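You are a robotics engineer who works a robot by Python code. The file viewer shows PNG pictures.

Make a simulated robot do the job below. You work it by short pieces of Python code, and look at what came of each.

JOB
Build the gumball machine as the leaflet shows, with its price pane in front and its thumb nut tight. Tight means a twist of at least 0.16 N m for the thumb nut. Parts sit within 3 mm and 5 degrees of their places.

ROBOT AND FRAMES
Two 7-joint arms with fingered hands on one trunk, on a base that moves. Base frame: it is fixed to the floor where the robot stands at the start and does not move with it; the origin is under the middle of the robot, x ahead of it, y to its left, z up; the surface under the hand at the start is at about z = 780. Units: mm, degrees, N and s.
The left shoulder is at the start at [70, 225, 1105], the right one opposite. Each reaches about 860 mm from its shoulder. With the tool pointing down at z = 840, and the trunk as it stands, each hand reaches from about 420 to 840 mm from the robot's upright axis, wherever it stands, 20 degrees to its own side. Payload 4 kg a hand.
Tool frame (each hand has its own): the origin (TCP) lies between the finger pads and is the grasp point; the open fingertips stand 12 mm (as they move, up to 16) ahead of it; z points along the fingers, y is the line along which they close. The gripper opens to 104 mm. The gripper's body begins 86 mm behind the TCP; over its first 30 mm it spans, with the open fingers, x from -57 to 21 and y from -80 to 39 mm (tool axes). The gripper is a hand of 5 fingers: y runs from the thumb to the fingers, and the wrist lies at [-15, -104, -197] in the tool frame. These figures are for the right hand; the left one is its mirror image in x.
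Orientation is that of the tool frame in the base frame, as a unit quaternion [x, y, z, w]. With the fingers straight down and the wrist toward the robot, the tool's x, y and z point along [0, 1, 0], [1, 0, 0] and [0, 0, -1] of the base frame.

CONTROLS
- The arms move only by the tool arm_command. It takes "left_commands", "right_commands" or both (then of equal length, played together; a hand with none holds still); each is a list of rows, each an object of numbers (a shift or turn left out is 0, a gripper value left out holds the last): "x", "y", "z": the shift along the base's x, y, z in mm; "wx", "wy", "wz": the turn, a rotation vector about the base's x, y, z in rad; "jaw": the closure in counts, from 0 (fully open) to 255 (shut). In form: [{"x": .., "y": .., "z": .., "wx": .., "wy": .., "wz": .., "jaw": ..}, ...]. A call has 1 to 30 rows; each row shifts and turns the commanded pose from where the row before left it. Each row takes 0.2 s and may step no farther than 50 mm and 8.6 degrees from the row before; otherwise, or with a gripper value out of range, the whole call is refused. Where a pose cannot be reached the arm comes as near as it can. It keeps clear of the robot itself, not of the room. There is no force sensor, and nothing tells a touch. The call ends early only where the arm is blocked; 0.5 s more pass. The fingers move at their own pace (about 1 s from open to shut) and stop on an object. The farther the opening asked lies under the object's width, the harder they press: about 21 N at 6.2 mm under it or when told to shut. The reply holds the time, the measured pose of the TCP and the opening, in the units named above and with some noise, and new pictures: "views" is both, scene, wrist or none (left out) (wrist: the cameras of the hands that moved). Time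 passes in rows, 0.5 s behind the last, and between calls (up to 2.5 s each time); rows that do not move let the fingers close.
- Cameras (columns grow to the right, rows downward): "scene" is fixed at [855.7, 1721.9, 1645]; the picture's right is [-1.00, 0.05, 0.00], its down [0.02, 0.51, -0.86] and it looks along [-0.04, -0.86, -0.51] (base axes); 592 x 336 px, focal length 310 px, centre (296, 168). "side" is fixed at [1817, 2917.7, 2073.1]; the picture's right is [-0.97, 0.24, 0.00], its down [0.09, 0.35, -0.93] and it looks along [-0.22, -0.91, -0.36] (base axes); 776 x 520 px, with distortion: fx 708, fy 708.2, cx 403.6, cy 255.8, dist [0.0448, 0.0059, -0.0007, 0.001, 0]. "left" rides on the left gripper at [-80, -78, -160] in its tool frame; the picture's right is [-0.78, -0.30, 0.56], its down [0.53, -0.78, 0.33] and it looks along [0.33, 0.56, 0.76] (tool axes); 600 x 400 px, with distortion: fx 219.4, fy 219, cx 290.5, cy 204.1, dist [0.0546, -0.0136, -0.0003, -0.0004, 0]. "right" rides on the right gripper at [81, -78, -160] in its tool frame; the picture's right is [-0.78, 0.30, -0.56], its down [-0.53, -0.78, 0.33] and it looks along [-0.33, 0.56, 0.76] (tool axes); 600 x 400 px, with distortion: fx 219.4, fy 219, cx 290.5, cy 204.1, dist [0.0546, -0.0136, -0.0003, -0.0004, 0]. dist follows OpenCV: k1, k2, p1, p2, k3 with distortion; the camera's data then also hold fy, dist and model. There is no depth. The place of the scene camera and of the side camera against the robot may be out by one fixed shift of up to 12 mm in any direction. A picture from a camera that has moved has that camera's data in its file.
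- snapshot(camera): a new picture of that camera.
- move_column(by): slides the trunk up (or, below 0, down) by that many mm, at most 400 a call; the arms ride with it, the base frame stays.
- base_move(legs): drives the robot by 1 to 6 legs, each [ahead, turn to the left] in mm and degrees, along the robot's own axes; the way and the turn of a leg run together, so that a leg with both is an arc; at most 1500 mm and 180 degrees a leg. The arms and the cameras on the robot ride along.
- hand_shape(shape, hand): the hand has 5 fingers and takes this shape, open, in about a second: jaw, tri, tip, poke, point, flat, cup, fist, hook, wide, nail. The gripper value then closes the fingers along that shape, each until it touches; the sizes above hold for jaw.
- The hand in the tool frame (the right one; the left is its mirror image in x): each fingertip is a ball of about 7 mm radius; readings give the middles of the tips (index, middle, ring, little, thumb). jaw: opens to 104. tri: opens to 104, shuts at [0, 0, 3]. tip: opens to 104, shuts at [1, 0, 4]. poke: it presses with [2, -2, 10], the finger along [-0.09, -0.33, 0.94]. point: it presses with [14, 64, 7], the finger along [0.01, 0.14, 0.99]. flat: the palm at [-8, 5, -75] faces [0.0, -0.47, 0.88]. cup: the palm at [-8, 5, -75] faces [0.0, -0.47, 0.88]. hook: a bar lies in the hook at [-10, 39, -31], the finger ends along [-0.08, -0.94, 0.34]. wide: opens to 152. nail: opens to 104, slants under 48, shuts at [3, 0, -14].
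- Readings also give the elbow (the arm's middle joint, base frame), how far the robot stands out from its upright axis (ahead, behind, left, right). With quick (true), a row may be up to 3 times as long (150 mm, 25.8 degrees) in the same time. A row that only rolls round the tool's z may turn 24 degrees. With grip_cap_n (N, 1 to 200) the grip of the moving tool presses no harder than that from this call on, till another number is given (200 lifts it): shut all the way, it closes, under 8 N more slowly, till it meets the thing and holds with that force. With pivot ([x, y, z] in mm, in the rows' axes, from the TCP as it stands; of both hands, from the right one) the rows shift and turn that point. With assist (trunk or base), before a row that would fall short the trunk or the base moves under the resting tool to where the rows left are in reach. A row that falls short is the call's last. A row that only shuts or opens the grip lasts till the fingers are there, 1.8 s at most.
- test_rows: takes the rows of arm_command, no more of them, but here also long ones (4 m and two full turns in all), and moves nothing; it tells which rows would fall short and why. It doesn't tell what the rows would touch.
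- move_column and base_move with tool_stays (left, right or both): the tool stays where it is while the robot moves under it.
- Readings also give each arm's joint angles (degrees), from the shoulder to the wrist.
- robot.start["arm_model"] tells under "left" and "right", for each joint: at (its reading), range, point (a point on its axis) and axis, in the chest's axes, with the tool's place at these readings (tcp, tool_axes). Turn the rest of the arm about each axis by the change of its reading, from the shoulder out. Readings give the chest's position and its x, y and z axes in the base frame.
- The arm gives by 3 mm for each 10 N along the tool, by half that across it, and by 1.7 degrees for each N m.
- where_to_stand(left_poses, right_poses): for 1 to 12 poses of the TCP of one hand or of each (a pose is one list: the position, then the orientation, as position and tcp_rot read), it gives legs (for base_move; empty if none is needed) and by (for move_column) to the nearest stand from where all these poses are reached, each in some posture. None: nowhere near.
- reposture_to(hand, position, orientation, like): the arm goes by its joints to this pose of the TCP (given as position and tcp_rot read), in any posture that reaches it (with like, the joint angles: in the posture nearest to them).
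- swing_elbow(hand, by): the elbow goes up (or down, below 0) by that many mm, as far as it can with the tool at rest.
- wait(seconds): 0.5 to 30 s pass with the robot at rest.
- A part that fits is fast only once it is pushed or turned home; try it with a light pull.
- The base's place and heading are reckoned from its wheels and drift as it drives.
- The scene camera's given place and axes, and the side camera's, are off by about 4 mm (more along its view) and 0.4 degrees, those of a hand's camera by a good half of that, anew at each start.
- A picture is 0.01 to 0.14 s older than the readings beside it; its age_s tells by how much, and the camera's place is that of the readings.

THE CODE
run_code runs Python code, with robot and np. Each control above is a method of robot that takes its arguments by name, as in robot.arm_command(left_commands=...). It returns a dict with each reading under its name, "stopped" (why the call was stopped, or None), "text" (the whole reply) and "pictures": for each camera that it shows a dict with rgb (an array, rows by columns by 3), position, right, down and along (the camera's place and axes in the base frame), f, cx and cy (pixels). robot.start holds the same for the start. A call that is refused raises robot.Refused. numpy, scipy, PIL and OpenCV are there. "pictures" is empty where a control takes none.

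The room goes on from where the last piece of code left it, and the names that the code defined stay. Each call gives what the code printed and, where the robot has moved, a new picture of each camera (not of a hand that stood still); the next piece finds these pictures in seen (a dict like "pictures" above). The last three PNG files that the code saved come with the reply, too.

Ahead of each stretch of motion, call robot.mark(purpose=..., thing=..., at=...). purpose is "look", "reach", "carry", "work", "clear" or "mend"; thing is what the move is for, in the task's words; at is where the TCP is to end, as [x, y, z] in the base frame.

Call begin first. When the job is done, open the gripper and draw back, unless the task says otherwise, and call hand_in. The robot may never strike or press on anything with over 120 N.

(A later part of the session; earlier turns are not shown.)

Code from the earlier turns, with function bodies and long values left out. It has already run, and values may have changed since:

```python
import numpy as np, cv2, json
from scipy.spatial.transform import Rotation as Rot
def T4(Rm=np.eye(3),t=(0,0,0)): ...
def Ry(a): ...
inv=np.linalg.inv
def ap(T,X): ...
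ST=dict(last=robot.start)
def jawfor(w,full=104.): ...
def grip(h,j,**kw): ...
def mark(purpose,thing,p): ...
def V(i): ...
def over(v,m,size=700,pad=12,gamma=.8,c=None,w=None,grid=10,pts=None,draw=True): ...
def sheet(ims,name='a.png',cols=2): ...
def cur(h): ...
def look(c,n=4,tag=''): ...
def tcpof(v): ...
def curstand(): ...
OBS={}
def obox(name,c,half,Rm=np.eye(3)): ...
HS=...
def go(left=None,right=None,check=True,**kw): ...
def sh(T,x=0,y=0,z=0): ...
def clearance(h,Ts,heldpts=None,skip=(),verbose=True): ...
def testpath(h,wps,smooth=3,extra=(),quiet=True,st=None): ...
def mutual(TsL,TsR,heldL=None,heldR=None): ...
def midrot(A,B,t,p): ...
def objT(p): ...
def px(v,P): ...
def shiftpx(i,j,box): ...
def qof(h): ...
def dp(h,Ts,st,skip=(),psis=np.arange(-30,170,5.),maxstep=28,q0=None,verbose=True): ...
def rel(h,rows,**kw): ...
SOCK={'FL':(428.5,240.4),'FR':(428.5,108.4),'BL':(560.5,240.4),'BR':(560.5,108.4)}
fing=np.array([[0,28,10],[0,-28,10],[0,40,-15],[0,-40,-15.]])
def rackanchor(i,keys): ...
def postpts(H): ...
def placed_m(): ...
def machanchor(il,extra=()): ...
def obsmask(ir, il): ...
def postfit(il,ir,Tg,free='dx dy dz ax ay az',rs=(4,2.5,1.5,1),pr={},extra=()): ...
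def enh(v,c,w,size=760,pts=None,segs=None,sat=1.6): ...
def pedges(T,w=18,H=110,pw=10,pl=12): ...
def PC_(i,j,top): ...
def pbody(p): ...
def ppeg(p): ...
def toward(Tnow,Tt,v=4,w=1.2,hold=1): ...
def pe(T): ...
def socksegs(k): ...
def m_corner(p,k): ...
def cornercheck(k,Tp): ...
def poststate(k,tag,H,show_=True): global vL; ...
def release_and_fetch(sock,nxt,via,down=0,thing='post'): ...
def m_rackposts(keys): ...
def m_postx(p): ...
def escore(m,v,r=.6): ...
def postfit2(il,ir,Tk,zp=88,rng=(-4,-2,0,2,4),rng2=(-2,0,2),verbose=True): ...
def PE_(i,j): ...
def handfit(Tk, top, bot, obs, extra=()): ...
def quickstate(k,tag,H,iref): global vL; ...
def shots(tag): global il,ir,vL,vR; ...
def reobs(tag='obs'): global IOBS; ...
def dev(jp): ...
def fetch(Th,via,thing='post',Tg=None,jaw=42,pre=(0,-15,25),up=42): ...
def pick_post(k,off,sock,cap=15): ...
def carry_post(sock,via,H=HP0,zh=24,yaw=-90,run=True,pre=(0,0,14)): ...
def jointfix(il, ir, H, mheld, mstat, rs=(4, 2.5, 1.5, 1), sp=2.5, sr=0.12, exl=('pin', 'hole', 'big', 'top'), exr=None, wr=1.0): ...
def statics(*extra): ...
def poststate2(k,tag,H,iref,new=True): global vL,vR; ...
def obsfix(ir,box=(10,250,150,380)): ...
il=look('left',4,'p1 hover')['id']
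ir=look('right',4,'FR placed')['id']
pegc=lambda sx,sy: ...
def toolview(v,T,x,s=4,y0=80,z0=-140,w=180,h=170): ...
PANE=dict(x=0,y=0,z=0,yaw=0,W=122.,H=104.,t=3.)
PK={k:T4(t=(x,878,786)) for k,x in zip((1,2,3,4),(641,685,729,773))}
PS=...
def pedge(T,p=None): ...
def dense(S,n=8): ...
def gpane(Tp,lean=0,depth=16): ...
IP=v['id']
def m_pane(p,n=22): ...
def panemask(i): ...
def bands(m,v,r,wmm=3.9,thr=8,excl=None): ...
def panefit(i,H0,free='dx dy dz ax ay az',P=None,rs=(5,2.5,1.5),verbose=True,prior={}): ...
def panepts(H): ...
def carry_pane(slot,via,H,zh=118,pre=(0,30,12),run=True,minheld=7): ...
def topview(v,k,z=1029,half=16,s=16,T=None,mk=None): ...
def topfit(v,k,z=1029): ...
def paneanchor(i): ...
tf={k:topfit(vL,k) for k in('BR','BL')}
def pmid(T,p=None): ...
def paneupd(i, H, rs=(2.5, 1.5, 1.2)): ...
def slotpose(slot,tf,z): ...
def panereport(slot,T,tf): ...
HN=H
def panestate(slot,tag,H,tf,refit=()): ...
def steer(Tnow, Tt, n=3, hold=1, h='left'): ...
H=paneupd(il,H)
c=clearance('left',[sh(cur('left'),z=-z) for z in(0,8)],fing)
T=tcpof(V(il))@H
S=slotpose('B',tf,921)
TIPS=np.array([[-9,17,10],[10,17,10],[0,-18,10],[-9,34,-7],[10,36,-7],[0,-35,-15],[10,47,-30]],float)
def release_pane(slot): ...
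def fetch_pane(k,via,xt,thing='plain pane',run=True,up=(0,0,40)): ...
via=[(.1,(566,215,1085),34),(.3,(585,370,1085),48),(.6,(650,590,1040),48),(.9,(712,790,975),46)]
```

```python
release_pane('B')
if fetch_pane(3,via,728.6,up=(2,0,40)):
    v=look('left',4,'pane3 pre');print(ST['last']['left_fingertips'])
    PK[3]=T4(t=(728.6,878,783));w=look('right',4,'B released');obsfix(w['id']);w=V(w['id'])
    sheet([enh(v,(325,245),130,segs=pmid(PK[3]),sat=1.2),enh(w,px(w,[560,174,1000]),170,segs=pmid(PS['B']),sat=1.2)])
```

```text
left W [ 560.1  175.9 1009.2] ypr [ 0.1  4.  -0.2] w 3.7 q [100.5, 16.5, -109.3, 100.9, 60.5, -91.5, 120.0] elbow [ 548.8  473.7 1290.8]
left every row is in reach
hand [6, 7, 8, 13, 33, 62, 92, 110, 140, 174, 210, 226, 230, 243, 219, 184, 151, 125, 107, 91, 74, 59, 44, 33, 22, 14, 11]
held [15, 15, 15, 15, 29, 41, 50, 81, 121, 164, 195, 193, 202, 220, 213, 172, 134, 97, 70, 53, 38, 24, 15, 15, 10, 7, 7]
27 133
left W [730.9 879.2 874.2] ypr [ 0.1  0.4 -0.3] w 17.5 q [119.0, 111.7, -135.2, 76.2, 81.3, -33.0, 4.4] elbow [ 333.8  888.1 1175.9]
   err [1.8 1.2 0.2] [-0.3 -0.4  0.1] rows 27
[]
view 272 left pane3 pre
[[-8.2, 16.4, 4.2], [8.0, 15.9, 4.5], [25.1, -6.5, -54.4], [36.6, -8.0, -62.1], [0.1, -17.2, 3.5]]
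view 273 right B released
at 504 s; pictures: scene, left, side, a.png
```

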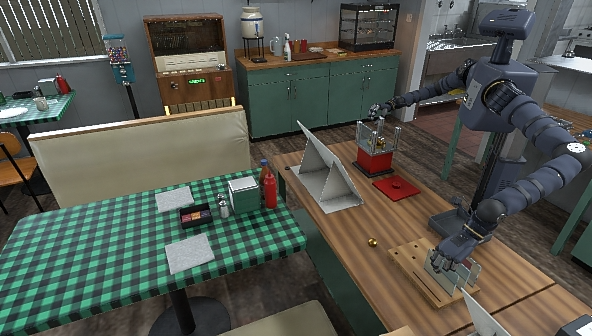

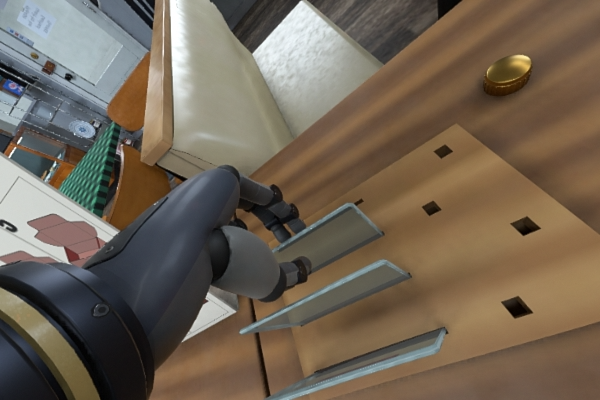

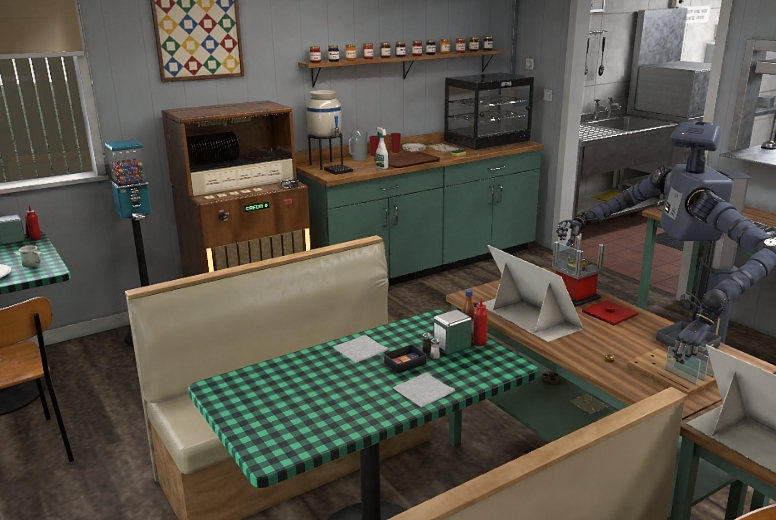

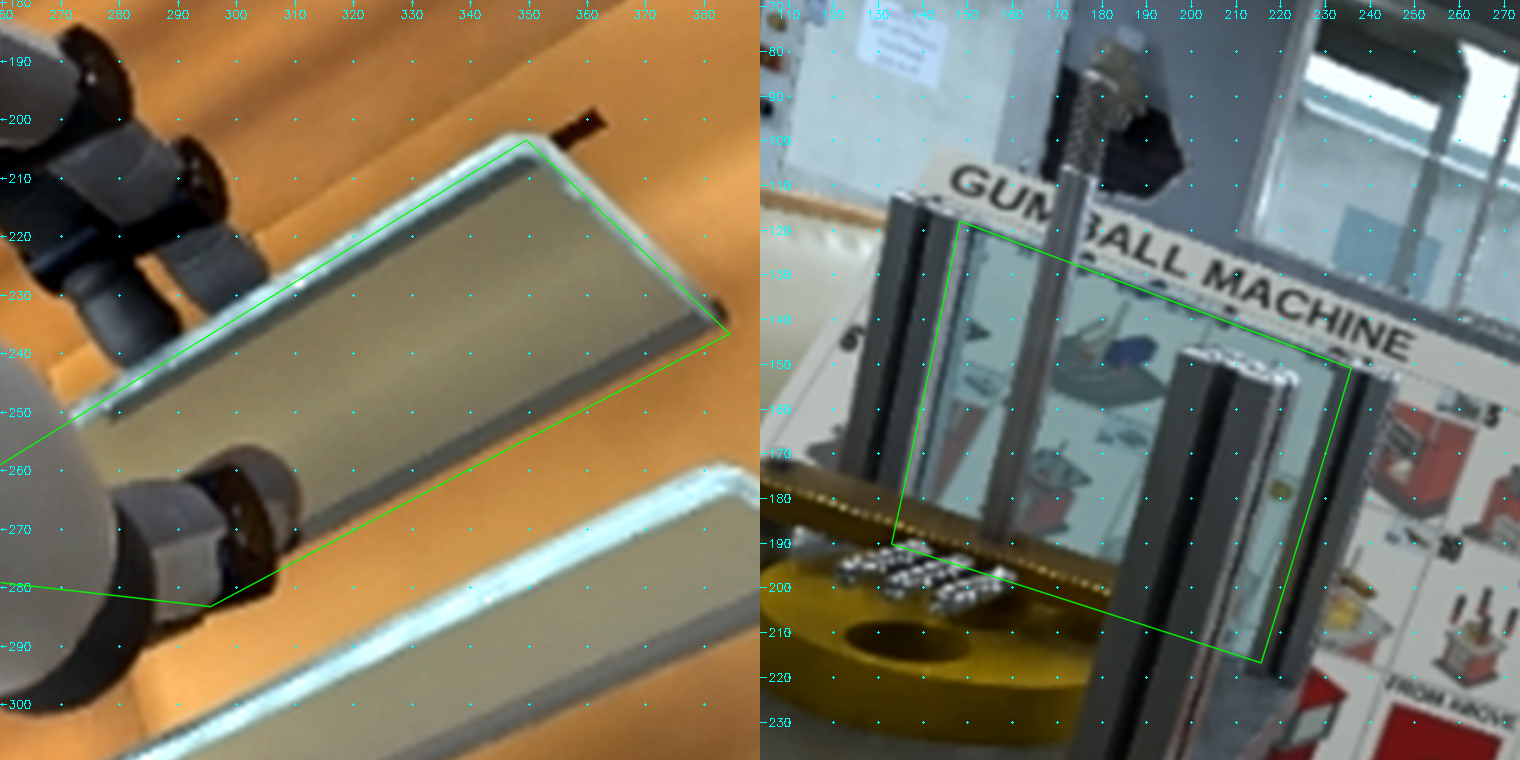

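```python
HG0=inv(sh(gpane(PK[3]),z=-3))@PK[3]@T4(t=(0,0,86))@T4(Ry(3))@T4(t=(0,0,-86))
Tc=cur('left');Th=sh(PS['R'],z=118)@inv(HG0);print(Th[:3,3])
via=[(0,(731,879,906),25),(.0,(731,830,940),30),(.08,(722,720,1000),46),(.4,(640,540,1110),48),(.75,(545,360,1185),48),(.97,(500,215,1190),44),(1,(496,140,1178),34)]
WL=[(midrot(Tc,Th,t,P),v,255,7) for t,P,v in via]+[(sh(Th,0,6,18),26,255),(Th,12,255)]
ok,Ts=testpath('left',WL,quiet=False,extra=[sh(Th,z=-60),sh(Th,z=-118)]);c=clearance('left',Ts,panepts(HG0),skip=('pane3',))
b,path=dp('left',Ts[::2],list(curstand()),('pane3',),q0=qof('left'));print(b);[print(p) for p in path]
```

```text
[ 494.5  108.6 1128. ]
left every row is in reach
hand [16, 23, 39, 59, 76, 95, 121, 150, 183, 221, 254, 250, 244, 244, 253, 244, 225, 209, 196, 172, 153, 143, 138, 127, 111, 97, 89, 87]
held [-6, -5, 12, 32, 39, 38, 38, 47, 80, 120, 163, 203, 211, 209, 180, 152, 134, 114, 89, 74, 57, 28, 18, 33, 36, 21, 13, 10]
15.86061537607128
([94, 105, -125, 76, 93, -22, 6], 115, 21)
([94, 108, -120, 79, 89, -27, 8], 110, 27)
([90, 109, -110, 88, 78, -34, 20], 105, 37)
([87, 109, -100, 100, 71, -42, 29], 100, 38)
([85, 108, -92, 110, 71, -50, 32], 95, 33)
([85, 106, -83, 119, 76, -56, 28], 90, 24)
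([85, 100, -73, 125, 82, -63, 26], 85, 18)
([78, 89, -58, 128, 86, -70, 26], 80, 15)
([86, 74, -59, 127, 89, -76, 26], 75, 16)
([91, 59, -63, 122, 90, -76, 24], 75, 21)
([91, 44, -65, 114, 89, -75, 20], 75, 30)
([91, 33, -67, 104, 86, -74, 16], 75, 39)
([88, 26, -69, 98, 81, -71, 15], 75, 43)
([86, 25, -71, 97, 79, -69, 15], 75, 43)
at 504 s; pictures: scene, side
```

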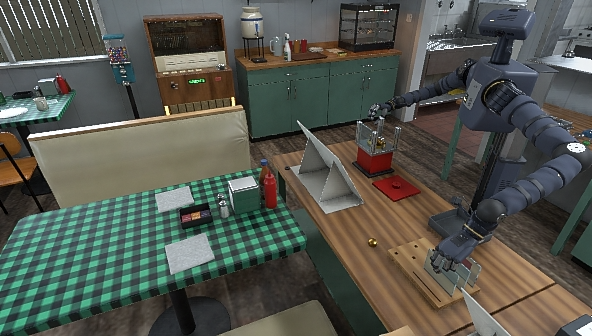

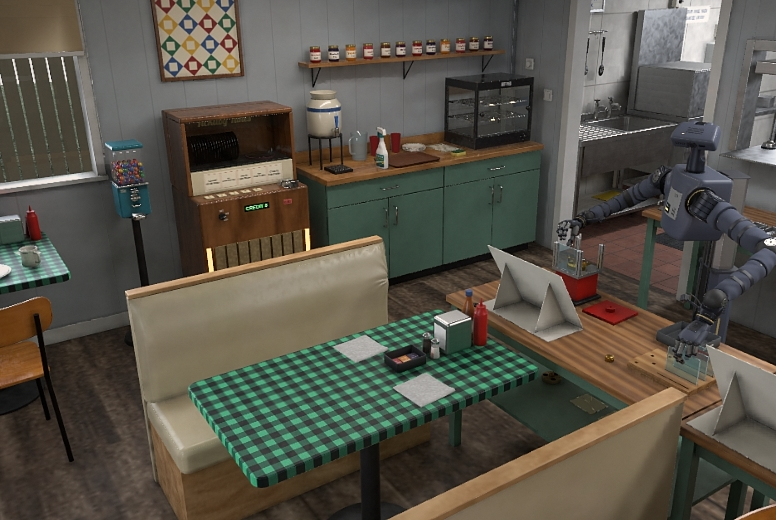

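```python
def lift_pane(k,slot,dx=0,dy=0,thing='plain pane'):
    global IP,HN
    if abs(dx)+abs(dy)>.3: rel('left',[(dx,dy,0)])
    grip('left',255,grip_cap_n=16);del OBS['pane%d'%k]
    mark('carry',thing,gpane(PS[slot]))
    rel('left',[(0,0,3),(0,0,7),(0,0,10),(0,0,12)]);print(ST['last']['left_fingertips'])
    IP=look('left',4,'pane%d lifted'%k)['id'];HN,p=panefit(IP,HN0_)
    T=objT(p);print(Rot.from_matrix(T[:3,:3]).as_euler('ZYX',degrees=True),T[:3,3])
    sheet([over(V(IP),m_pane(p),gamma=1),enh(V(IP),(330,245),130,size=700,sat=1.2)])
HN0_=panefit(258,HN,verbose=False)[0]
lift_pane(3,'R',dx=-1.2)
```

```text
left W [729.7 879.2 873.5] ypr [ 0.   0.3 -0.2] w 17.5 q [118.8, 111.9, -135.1, 76.5, 81.0, -33.0, 4.6] elbow [ 333.1  891.  1178.3]
left W [729.8 879.2 873.4] ypr [ 0.   0.3 -0.2] w 0.0 q [118.8, 111.9, -135.1, 76.5, 81.0, -33.0, 4.6] elbow [ 333.1  891.  1178.3]
   tips [[-7.9, 4.9, 5.2], [7.8, 5.2, 4.7], [25.6, -7.0, -59.6], [36.2, -6.7, -66.0], [0.5, -6.8, 3.0]]
left W [730.1 878.9 906. ] ypr [ 0.1  0.3 -0.2] w 0.0 q [115.7, 113.2, -126.8, 79.4, 79.6, -38.4, 5.0] elbow [ 322.1  891.6 1180.7]
[[-6.8, 5.0, 4.8], [7.8, 5.2, 4.7], [25.0, -4.2, -64.8], [37.0, -6.2, -70.8], [0.5, -6.8, 3.0]]
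view 274 left pane3 lifted
dx=-0.75(0.18) dy=5.36(0.16) dz=0.08(0.61) ax=2.30(0.13) ay=0.42(0.10) az=1.43(0.11) n [ 6 22 20  3] med 0.05 pinch in pane [-0.3  1.1 86.4] bw [np.float64(2.8), np.float64(3.2), np.float64(3.2), np.float64(3.0)]
[-0.   3.5  1.8] [724.3 880.5 816.7]
at 507 s; pictures: scene, left, side, a.png
```

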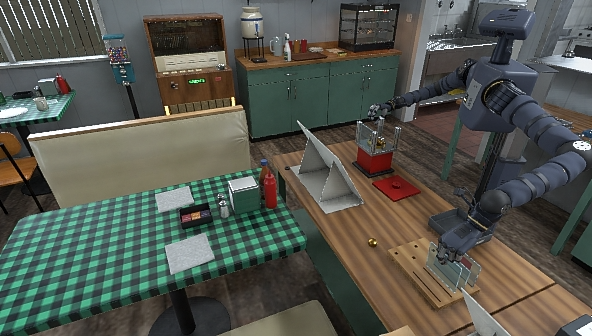

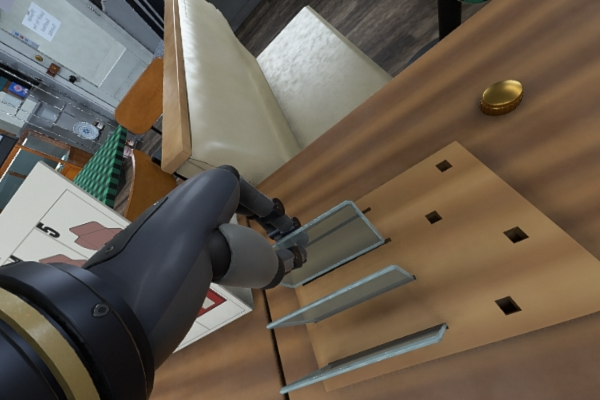

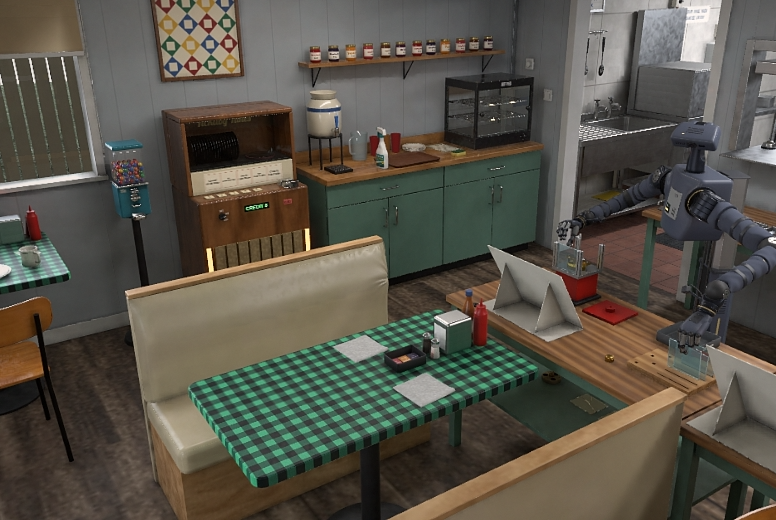

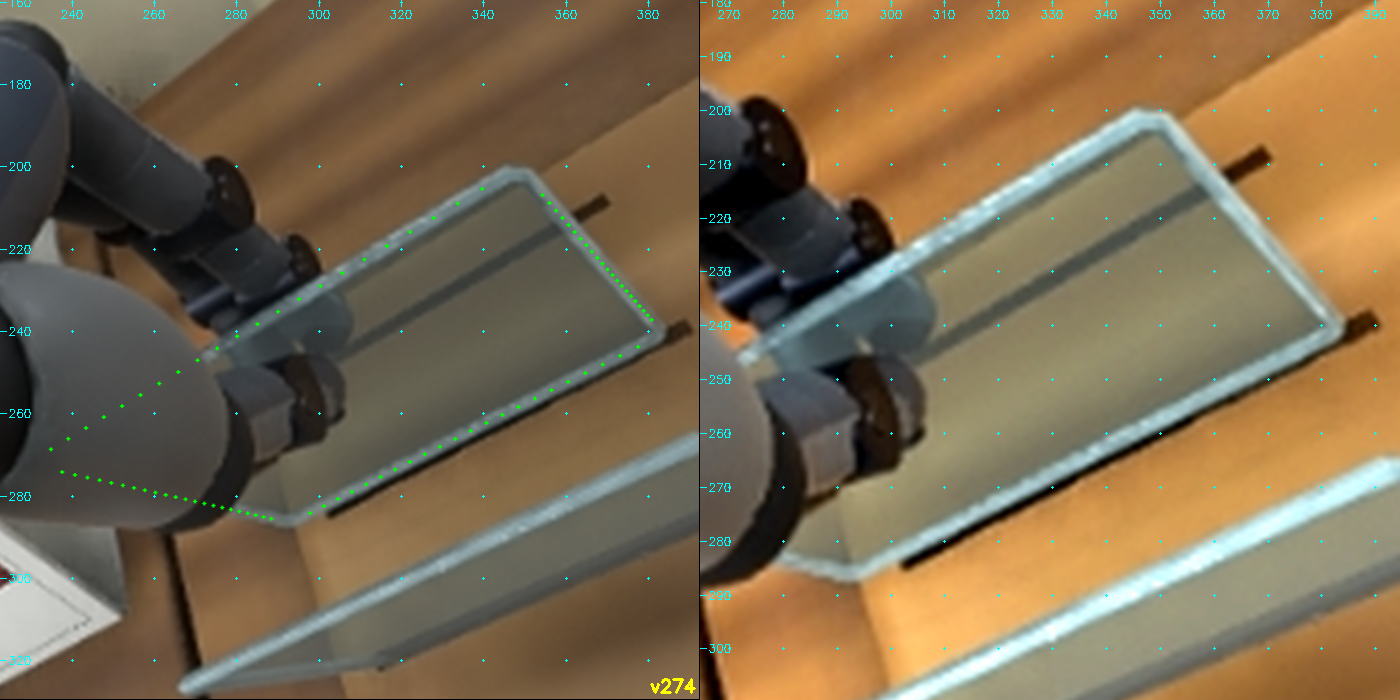

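```python
via=[(.0,(731,830,940),26),(.08,(722,720,1000),44),(.4,(640,540,1110),47),(.75,(545,360,1186),47),(.97,(500,215,1196),44),(1,(496,138,1186),34)]
Th=carry_pane('R',via,HN,zh=116,pre=(0,4,20))
tf={k:np.zeros(4) for k in SOCK}
H,T=panestate('R','R hover',HN,tf,refit=('BR','FR'));print(ST['last']['left_fingertips'])
print([l for l in ST['last']['text'].split('\n') if 'allow' in l])
```

```text
left every row is in reach
hand [48, 52, 63, 78, 97, 123, 151, 185, 223, 254, 250, 244, 244, 254, 242, 223, 208, 196, 171, 155, 147, 143, 129, 110, 96, 88, 85]
held [19, 23, 34, 37, 36, 36, 47, 80, 121, 165, 205, 213, 210, 178, 151, 133, 111, 87, 76, 53, 29, 26, 39, 36, 20, 11, 8]
mutual 81 27
left W [ 492.9  108.5 1125.6] ypr [-89.9   3.6  -2. ] w 0.0 q [107.7, 27.1, -99.6, 96.8, 97.8, -46.8, 14.8] elbow [ 551.   532.9 1325.8]
   err [-2.8  0.5 -0.9] [ 0.2 -0.  -0. ] rows 28
[]
view 275 left R hover
view 276 right R hover obs
obs sway (0.05, 0.94, -0.25)
anchor 275 n [14, 63, 52] 151 shift W [2.19, 0.88, 1.6] rot [0.05, 0.21, -0.09] med 0.03
true-read [1.5 0.9 1.3]
in-hand turn (yaw,tilt,roll) [-0.3  0.7  0.6] n [ 0 22  6  3] med 0.05
{'BR': array([ 0.7, -1. , -3. ,  0.4]), 'FR': array([ 1.1, -0.4, -0.5,  0.7])}
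near end [ -3.7 -61.6   8. ] far end [-3.3 58.4  8.8] top [ -1.8  -2.4 116.4] ypr [-0.1  0.9  0.4]
[[-6.8, 5.0, 4.8], [7.8, 5.2, 4.7], [25.0, -4.2, -64.8], [37.0, -6.2, -70.8], [0.5, -6.8, 3.0]]
["left joints allow a turn about the tool's z of: [110.0, -170.0]"]
at 513 s; pictures: scene, left, side, a.png
```

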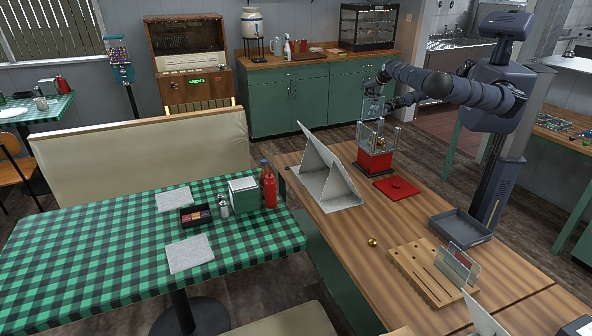

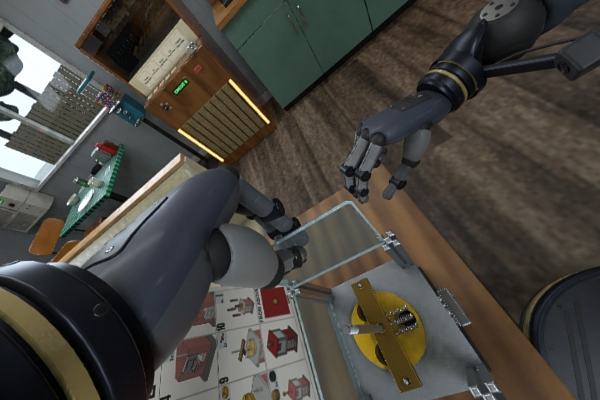

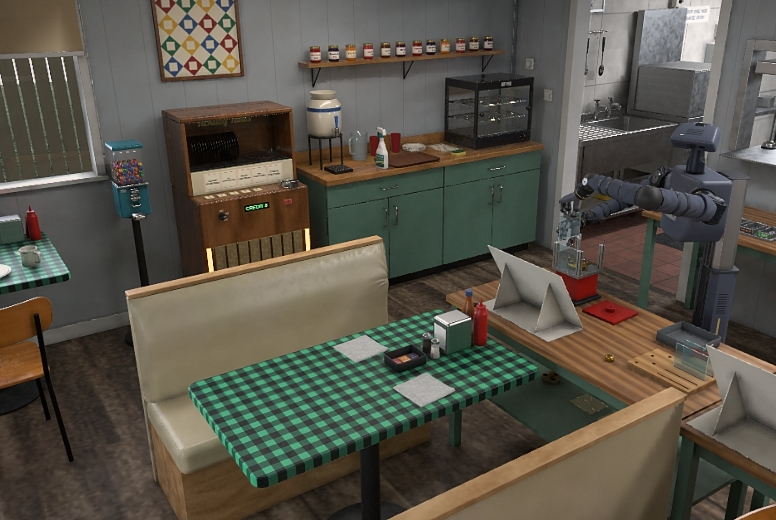

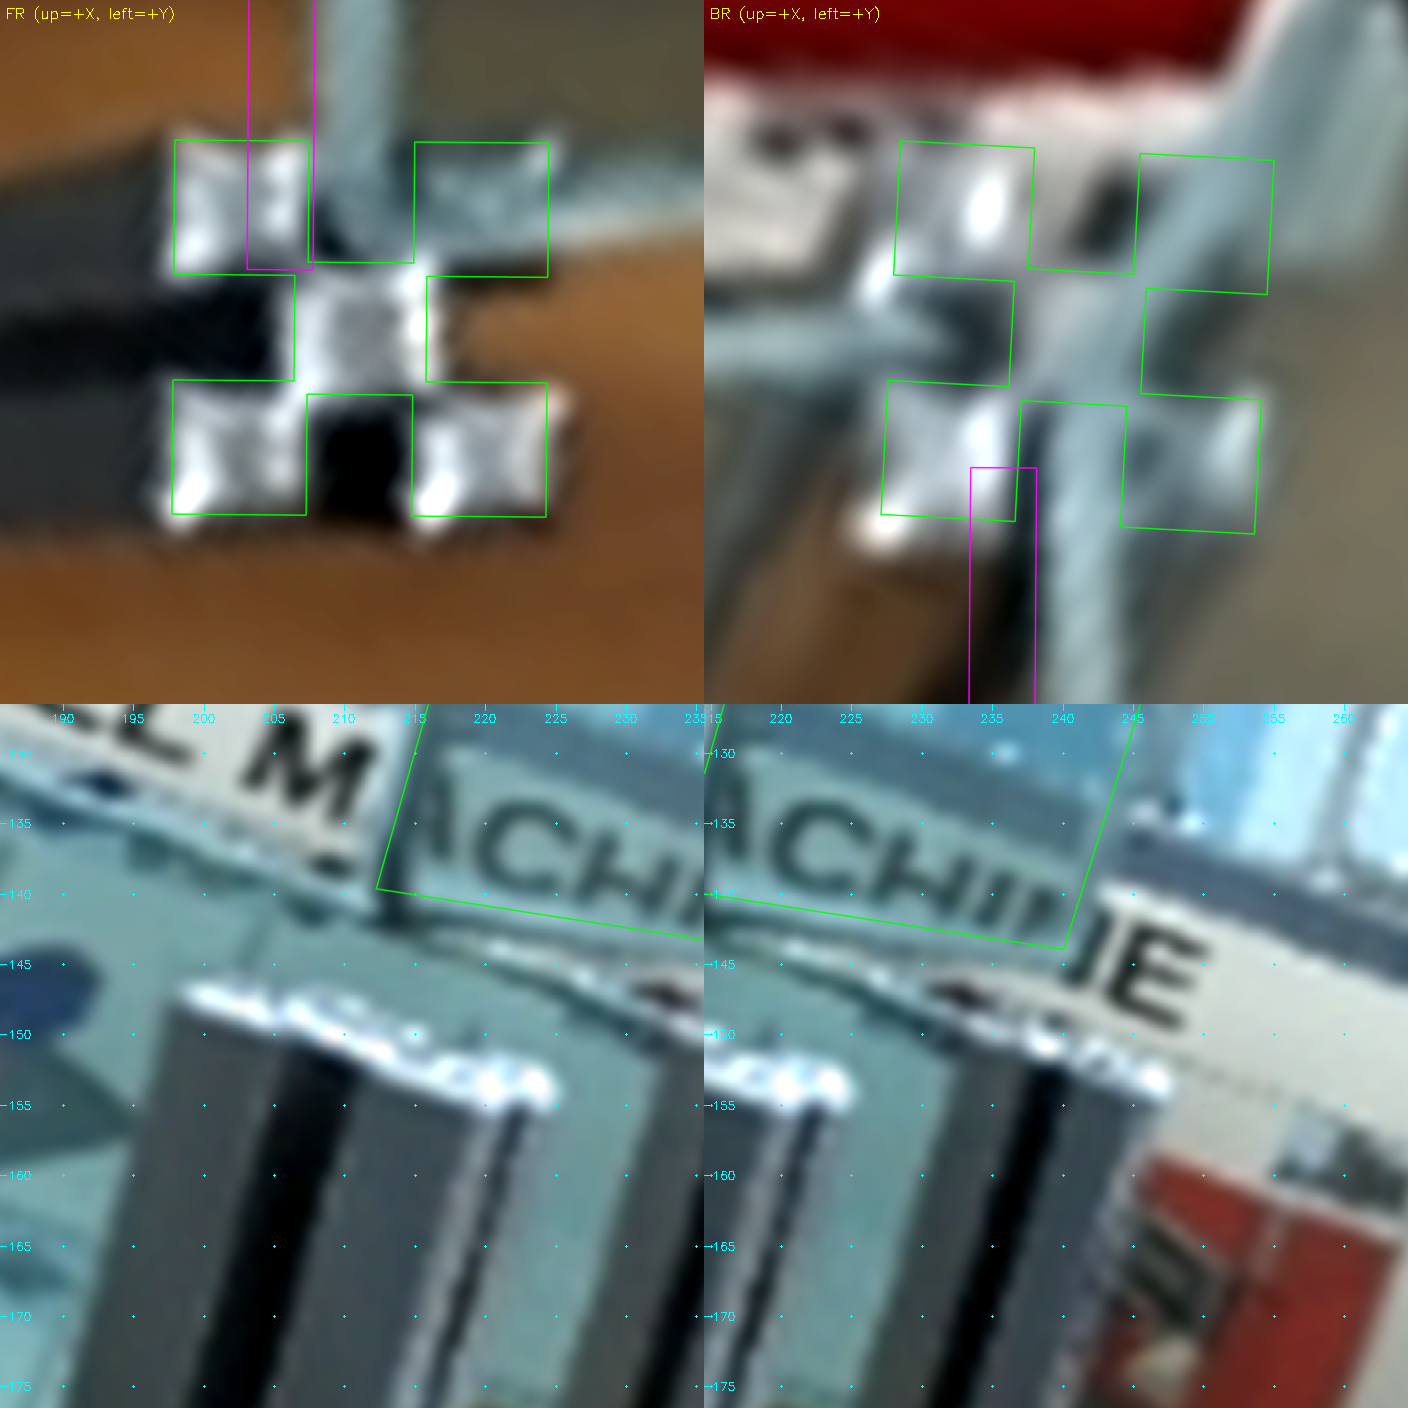

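```python
tf['BR']=np.array([.5,-.5,0,0])
def alongray(H,dz):
    # slide the in-hand estimate along the hand camera's ray to the lower edge
    c=inv(tcpof(V(il)))[:3,:3]@(V(il)['position']-tcpof(V(il))[:3,3]);d=H[:3,3]-c;d=d/d[2]*dz;return T4(t=d)@H
H=alongray(H,.9);T=tcpof(V(il))@H;panereport('R',T,tf)
steer(T,slotpose('R',tf,1031.3),4)
H,T=panestate('R','R low',H,tf);print(ST['last']['left_fingertips'])
```

```text
near end [ -3.3 -61.3   7.1] far end [-2.6 58.7  7.9] top [ -1.2  -2.  115.5] ypr [-0.3  0.9  0.4]
left W [ 495.8  106.4 1122. ] ypr [-89.4   4.5  -2.4] w 0.0 q [107.0, 27.5, -99.7, 97.0, 96.9, -45.6, 15.4] elbow [ 555.2  535.9 1326.3]
view 277 left R low
view 278 right R low obs
obs sway (0.04, 0.38, -0.62)
anchor 277 n [14, 55, 52] 143 shift W [1.64, 1.27, 1.55] rot [0.08, 0.22, -0.09] med 0.03
true-read [0.9 1.2 1.2]
in-hand turn (yaw,tilt,roll) [-0.2  0.1 -0.6] n [ 0 22  3  2] med 0.05
{'BR': array([ 1.1, -1.3, -5.7,  0.5]), 'FR': array([ 1.1, -0.4,  0.4,  0.7])}
near end [  0.1 -60.6   4.6] far end [ 0.3 59.4  3.2] top [  0.3   0.6 111.9] ypr [-0.1  0.  -0.7]
[[-6.8, 5.0, 4.8], [7.8, 5.2, 4.7], [25.0, -4.2, -64.8], [37.0, -6.2, -70.8], [0.5, -6.8, 3.0]]
at 514 s; pictures: scene, left, side, a.png
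```

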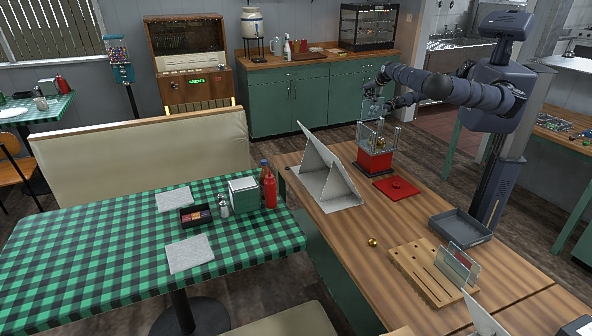

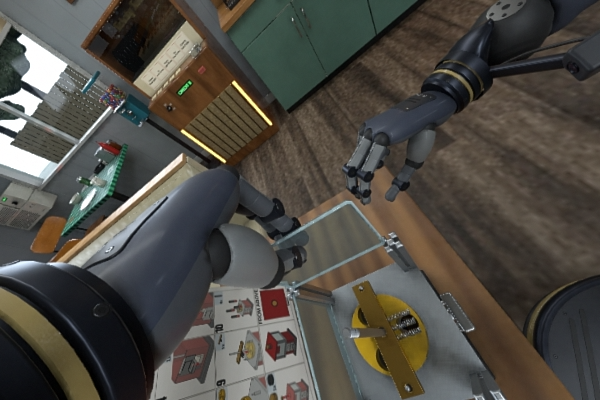

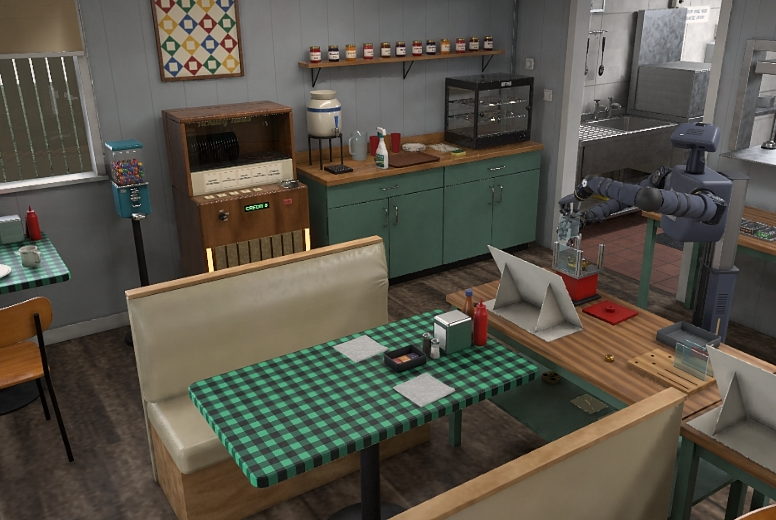

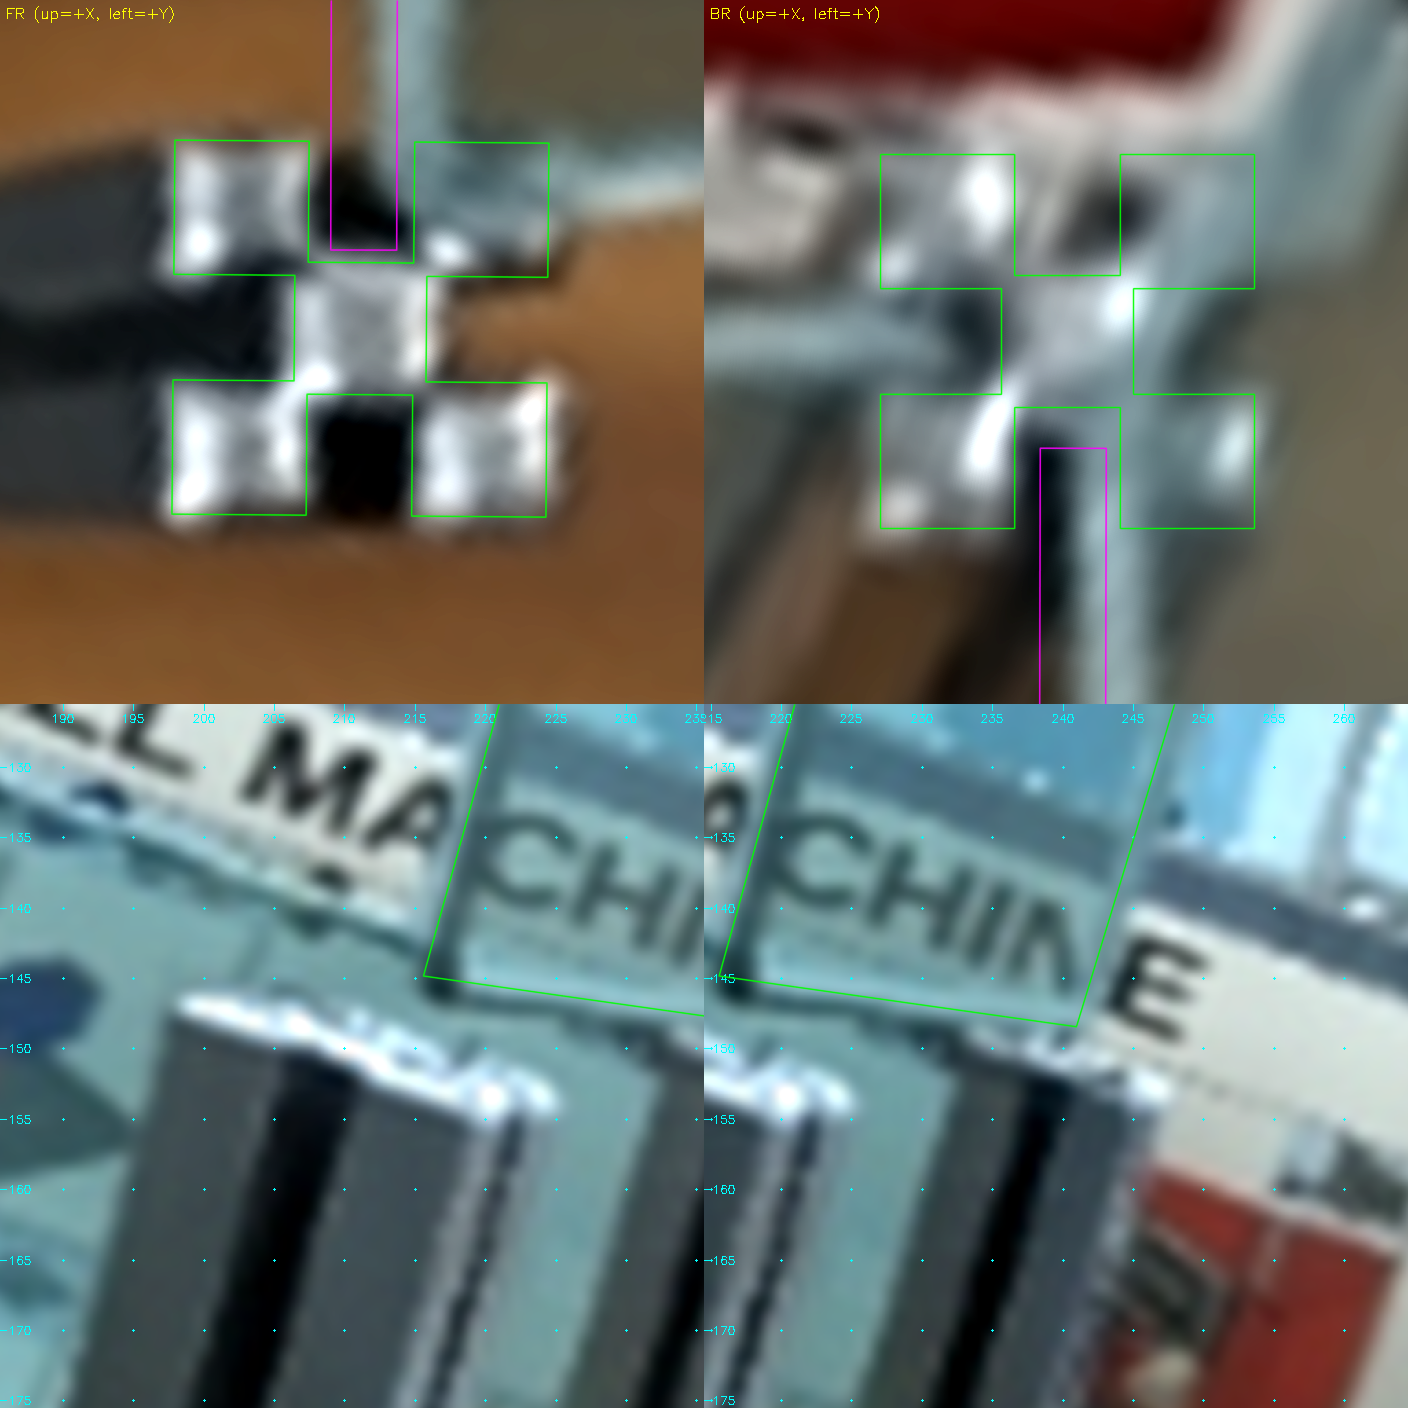

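```python
rel('left',[(.2,.3,-2.5),(0,0,-2.5),(0,0,-3),(0,0,-4),(0,0,0)])
H,T=panestate('R','R in',H,tf);print(ST['last']['left_fingertips'])
c=clearance('left',[sh(cur('left'),z=-z) for z in(40,70,100)],TIPS);print(ap(inv(sh(tcpof(V(il)),z=-100)),[495.5,174.8,1075.6]))
```

```text
left W [ 495.7  107.1 1110. ] ypr [-89.4   4.5  -2.3] w 0.0 q [105.8, 27.6, -100.4, 97.3, 95.3, -44.5, 16.0] elbow [ 555.6  537.9 1316.1]
view 279 left R in
view 280 right R in obs
obs sway (0.04, 0.31, -0.62)
anchor 279 n [13, 50, 51] 136 shift W [2.05, 0.89, 0.81] rot [0.12, 0.16, -0.09] med 0.03
true-read [1.4 0.7 0.6]
in-hand turn (yaw,tilt,roll) [-0.3 -0.  -0.8] n [ 0 22  4] med 0.03
{'BR': array([ 0.7, -1.3, -1. ,  0.6]), 'FR': array([ 1.2, -0.4,  0.4,  0.8])}
near end [ -0.1 -61.3  -7.3] far end [  0.5  58.7 -10.2] top [ 0.1  1.4 99.2] ypr [-0.3 -0.1 -1.4]
[[-6.8, 5.0, 4.8], [7.8, 5.2, 4.7], [25.0, -4.2, -64.8], [37.0, -6.2, -70.8], [0.5, -6.8, 3.0]]
hand [31, 10, 7]
held [28, 27, 27]
[ -3.8 -61.6 -70. ]
at 515 s; pictures: scene, left, side, a.png
```

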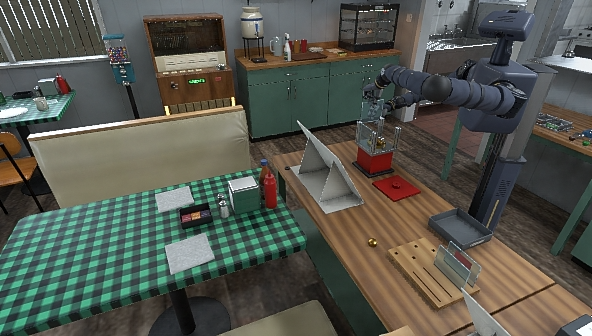

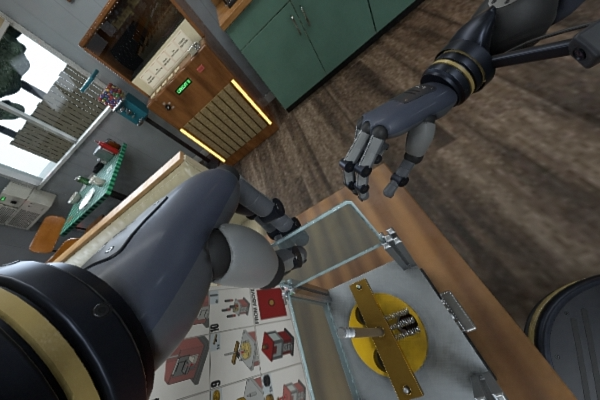

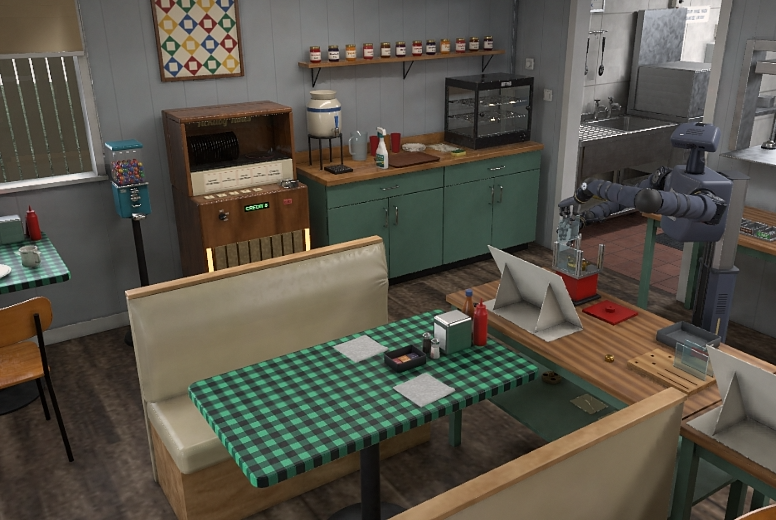

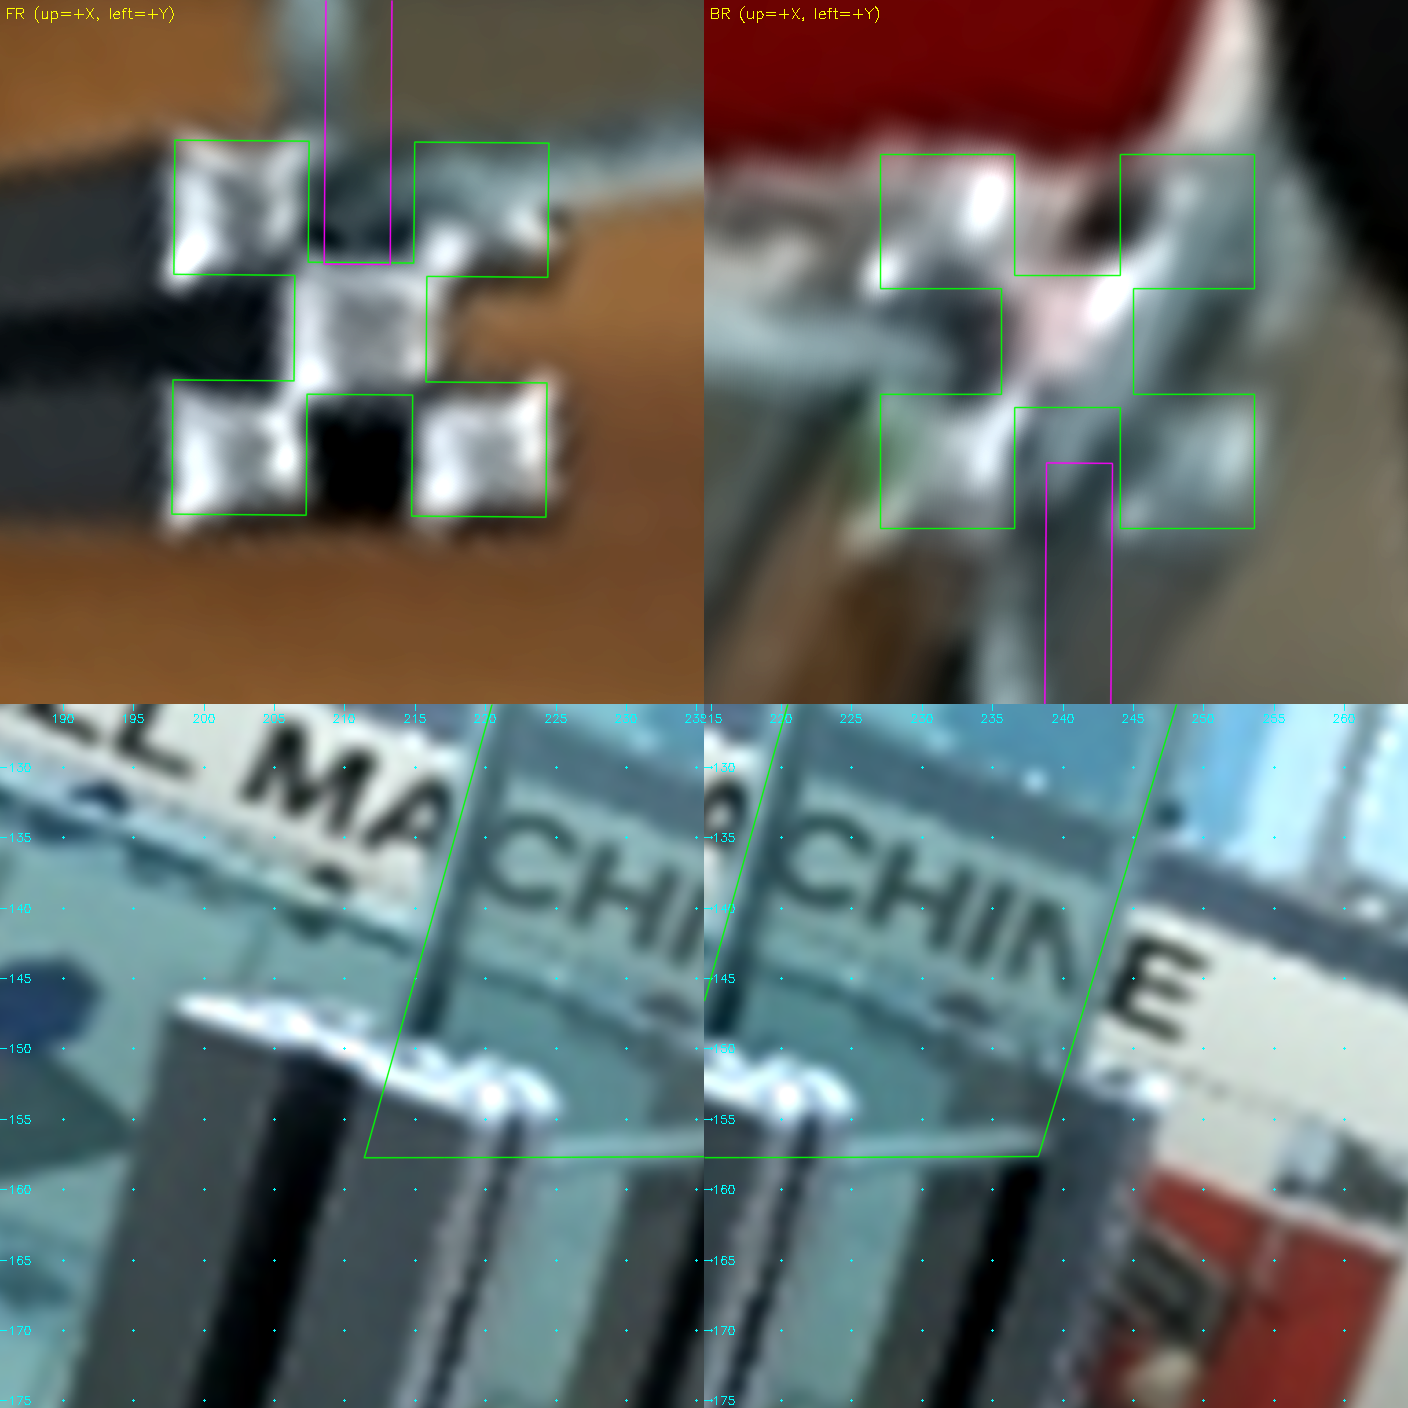

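```python
H1_,p=panefit(il,H,rs=(2.5,1.5,1.2));T=objT(p);panereport('R',T,tf)
for i in(275,277,279):
    Hh,_=panefit(i,H,rs=(2.5,1.5,1.2),verbose=False);print(i,Rot.from_matrix((inv(HN)@Hh)[:3,:3]).as_euler('ZYX',degrees=True),(inv(HN)@Hh)[:3,3])
sheet([over(V(il),m_pane(p),gamma=1),enh(V(ir),(240,100),140,size=700,segs=pmid(T))])
```

```text
dx=-0.06(0.33) dy=1.95(0.38) dz=5.30(1.08) ax=-0.64(0.20) ay=-0.39(0.49) az=0.25(0.21) n [ 4 22  6  3] med 0.06 pinch in pane [ 2.3  1.6 82. ] bw [np.float64(2.4), np.float64(3.0), np.float64(4.2), np.float64(4.2)]
near end [ -1.8 -61.4  -2.4] far end [-1.7 58.6 -4.5] top [ -3.1   0.5 104.5] ypr [-0.1 -0.7 -1. ]
275 [-0.   0.8  1.4] [-1.3  1.1  0.9]
277 [-0.   0.8  1.5] [-1.5  0.5  1.1]
279 [-0.6  0.1 -0.4] [-2.6 -1.1  4.4]
at 515 s; pictures: a.png
```

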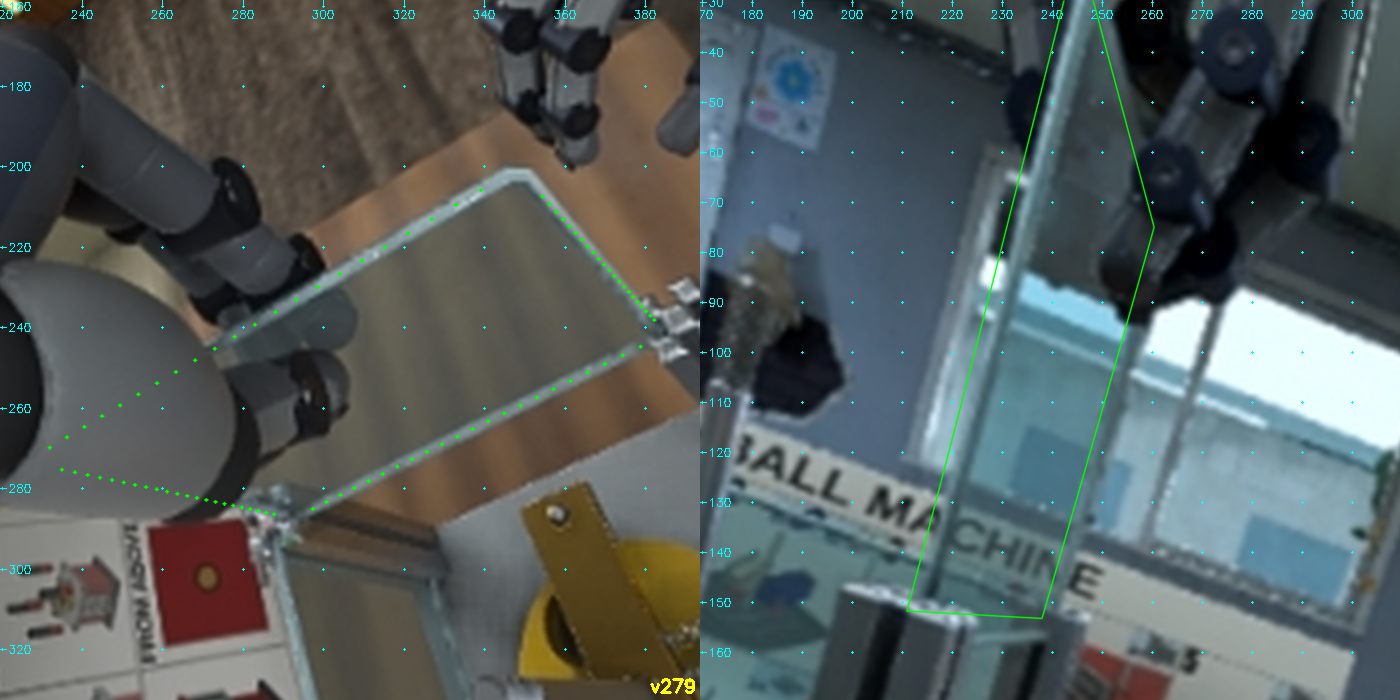

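```python
def slide(dz,dx=0,dy=0):
    w=np.array([6,10,13,14,14,14,12,8,4.]);w/=w.sum();e=np.array([.4,.4,.2,0,0,0,0,0,0])
    rel('left',[(dx*b,dy*b,-dz*a) for a,b in zip(w,e)]+[(0,0,0)])
    print([l for l in ST['last']['text'].split('\n') if 'reach' in l or 'short' in l],ST['last']['left_fingertips'])
H=panefit(277,HN,rs=(3,1.5,1.2),verbose=False)[0];H=alongray(H,.9)
T=tcpof(V(il))@H;panereport('R',T,tf)
slide(94,dx=.7,dy=.2)
shots('R down');paneanchor(il);T=tcpof(V(il))@H;panereport('R',T,tf)
sheet([enh(V(il),(340,240),130,segs=pmid(T),sat=1.2),enh(V(ir),px(V(ir),[480,108,985]),150,segs=pmid(T),sat=1.2)])
```

```text
near end [  0.3 -59.4  -8.8] far end [-0.8 60.6 -6.5] top [ -0.1  -1.4 100.3] ypr [0.6 0.1 1.1]
left W [ 496.3  104.9 1014.6] ypr [-89.4   4.5  -2.3] w 0.0 q [98.7, 26.5, -107.2, 97.8, 84.4, -35.4, 20.9] elbow [ 560.2  524.9 1275.6]
[] [[-10.5, 4.9, 4.3], [7.8, 5.2, 4.7], [26.0, -4.3, -65.2], [37.0, -6.2, -70.8], [0.5, -6.8, 3.0]]
view 281 left R down
view 282 right R down obs
obs sway (0.03, 0.06, -0.81)
anchor 281 n [13, 45, 46] 57 shift W [0.99, 2.32, 2.02] rot [0.14, 0.18, -0.08] med 0.07
true-read [0.2 2.1 1.8]
near end [   1.1  -60.  -102.9] far end [  -0.    60.  -100.7] top [ 0.7 -2.   6.2] ypr [0.5 0.1 1. ]
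at 518 s; pictures: scene, left, side, a.png
```

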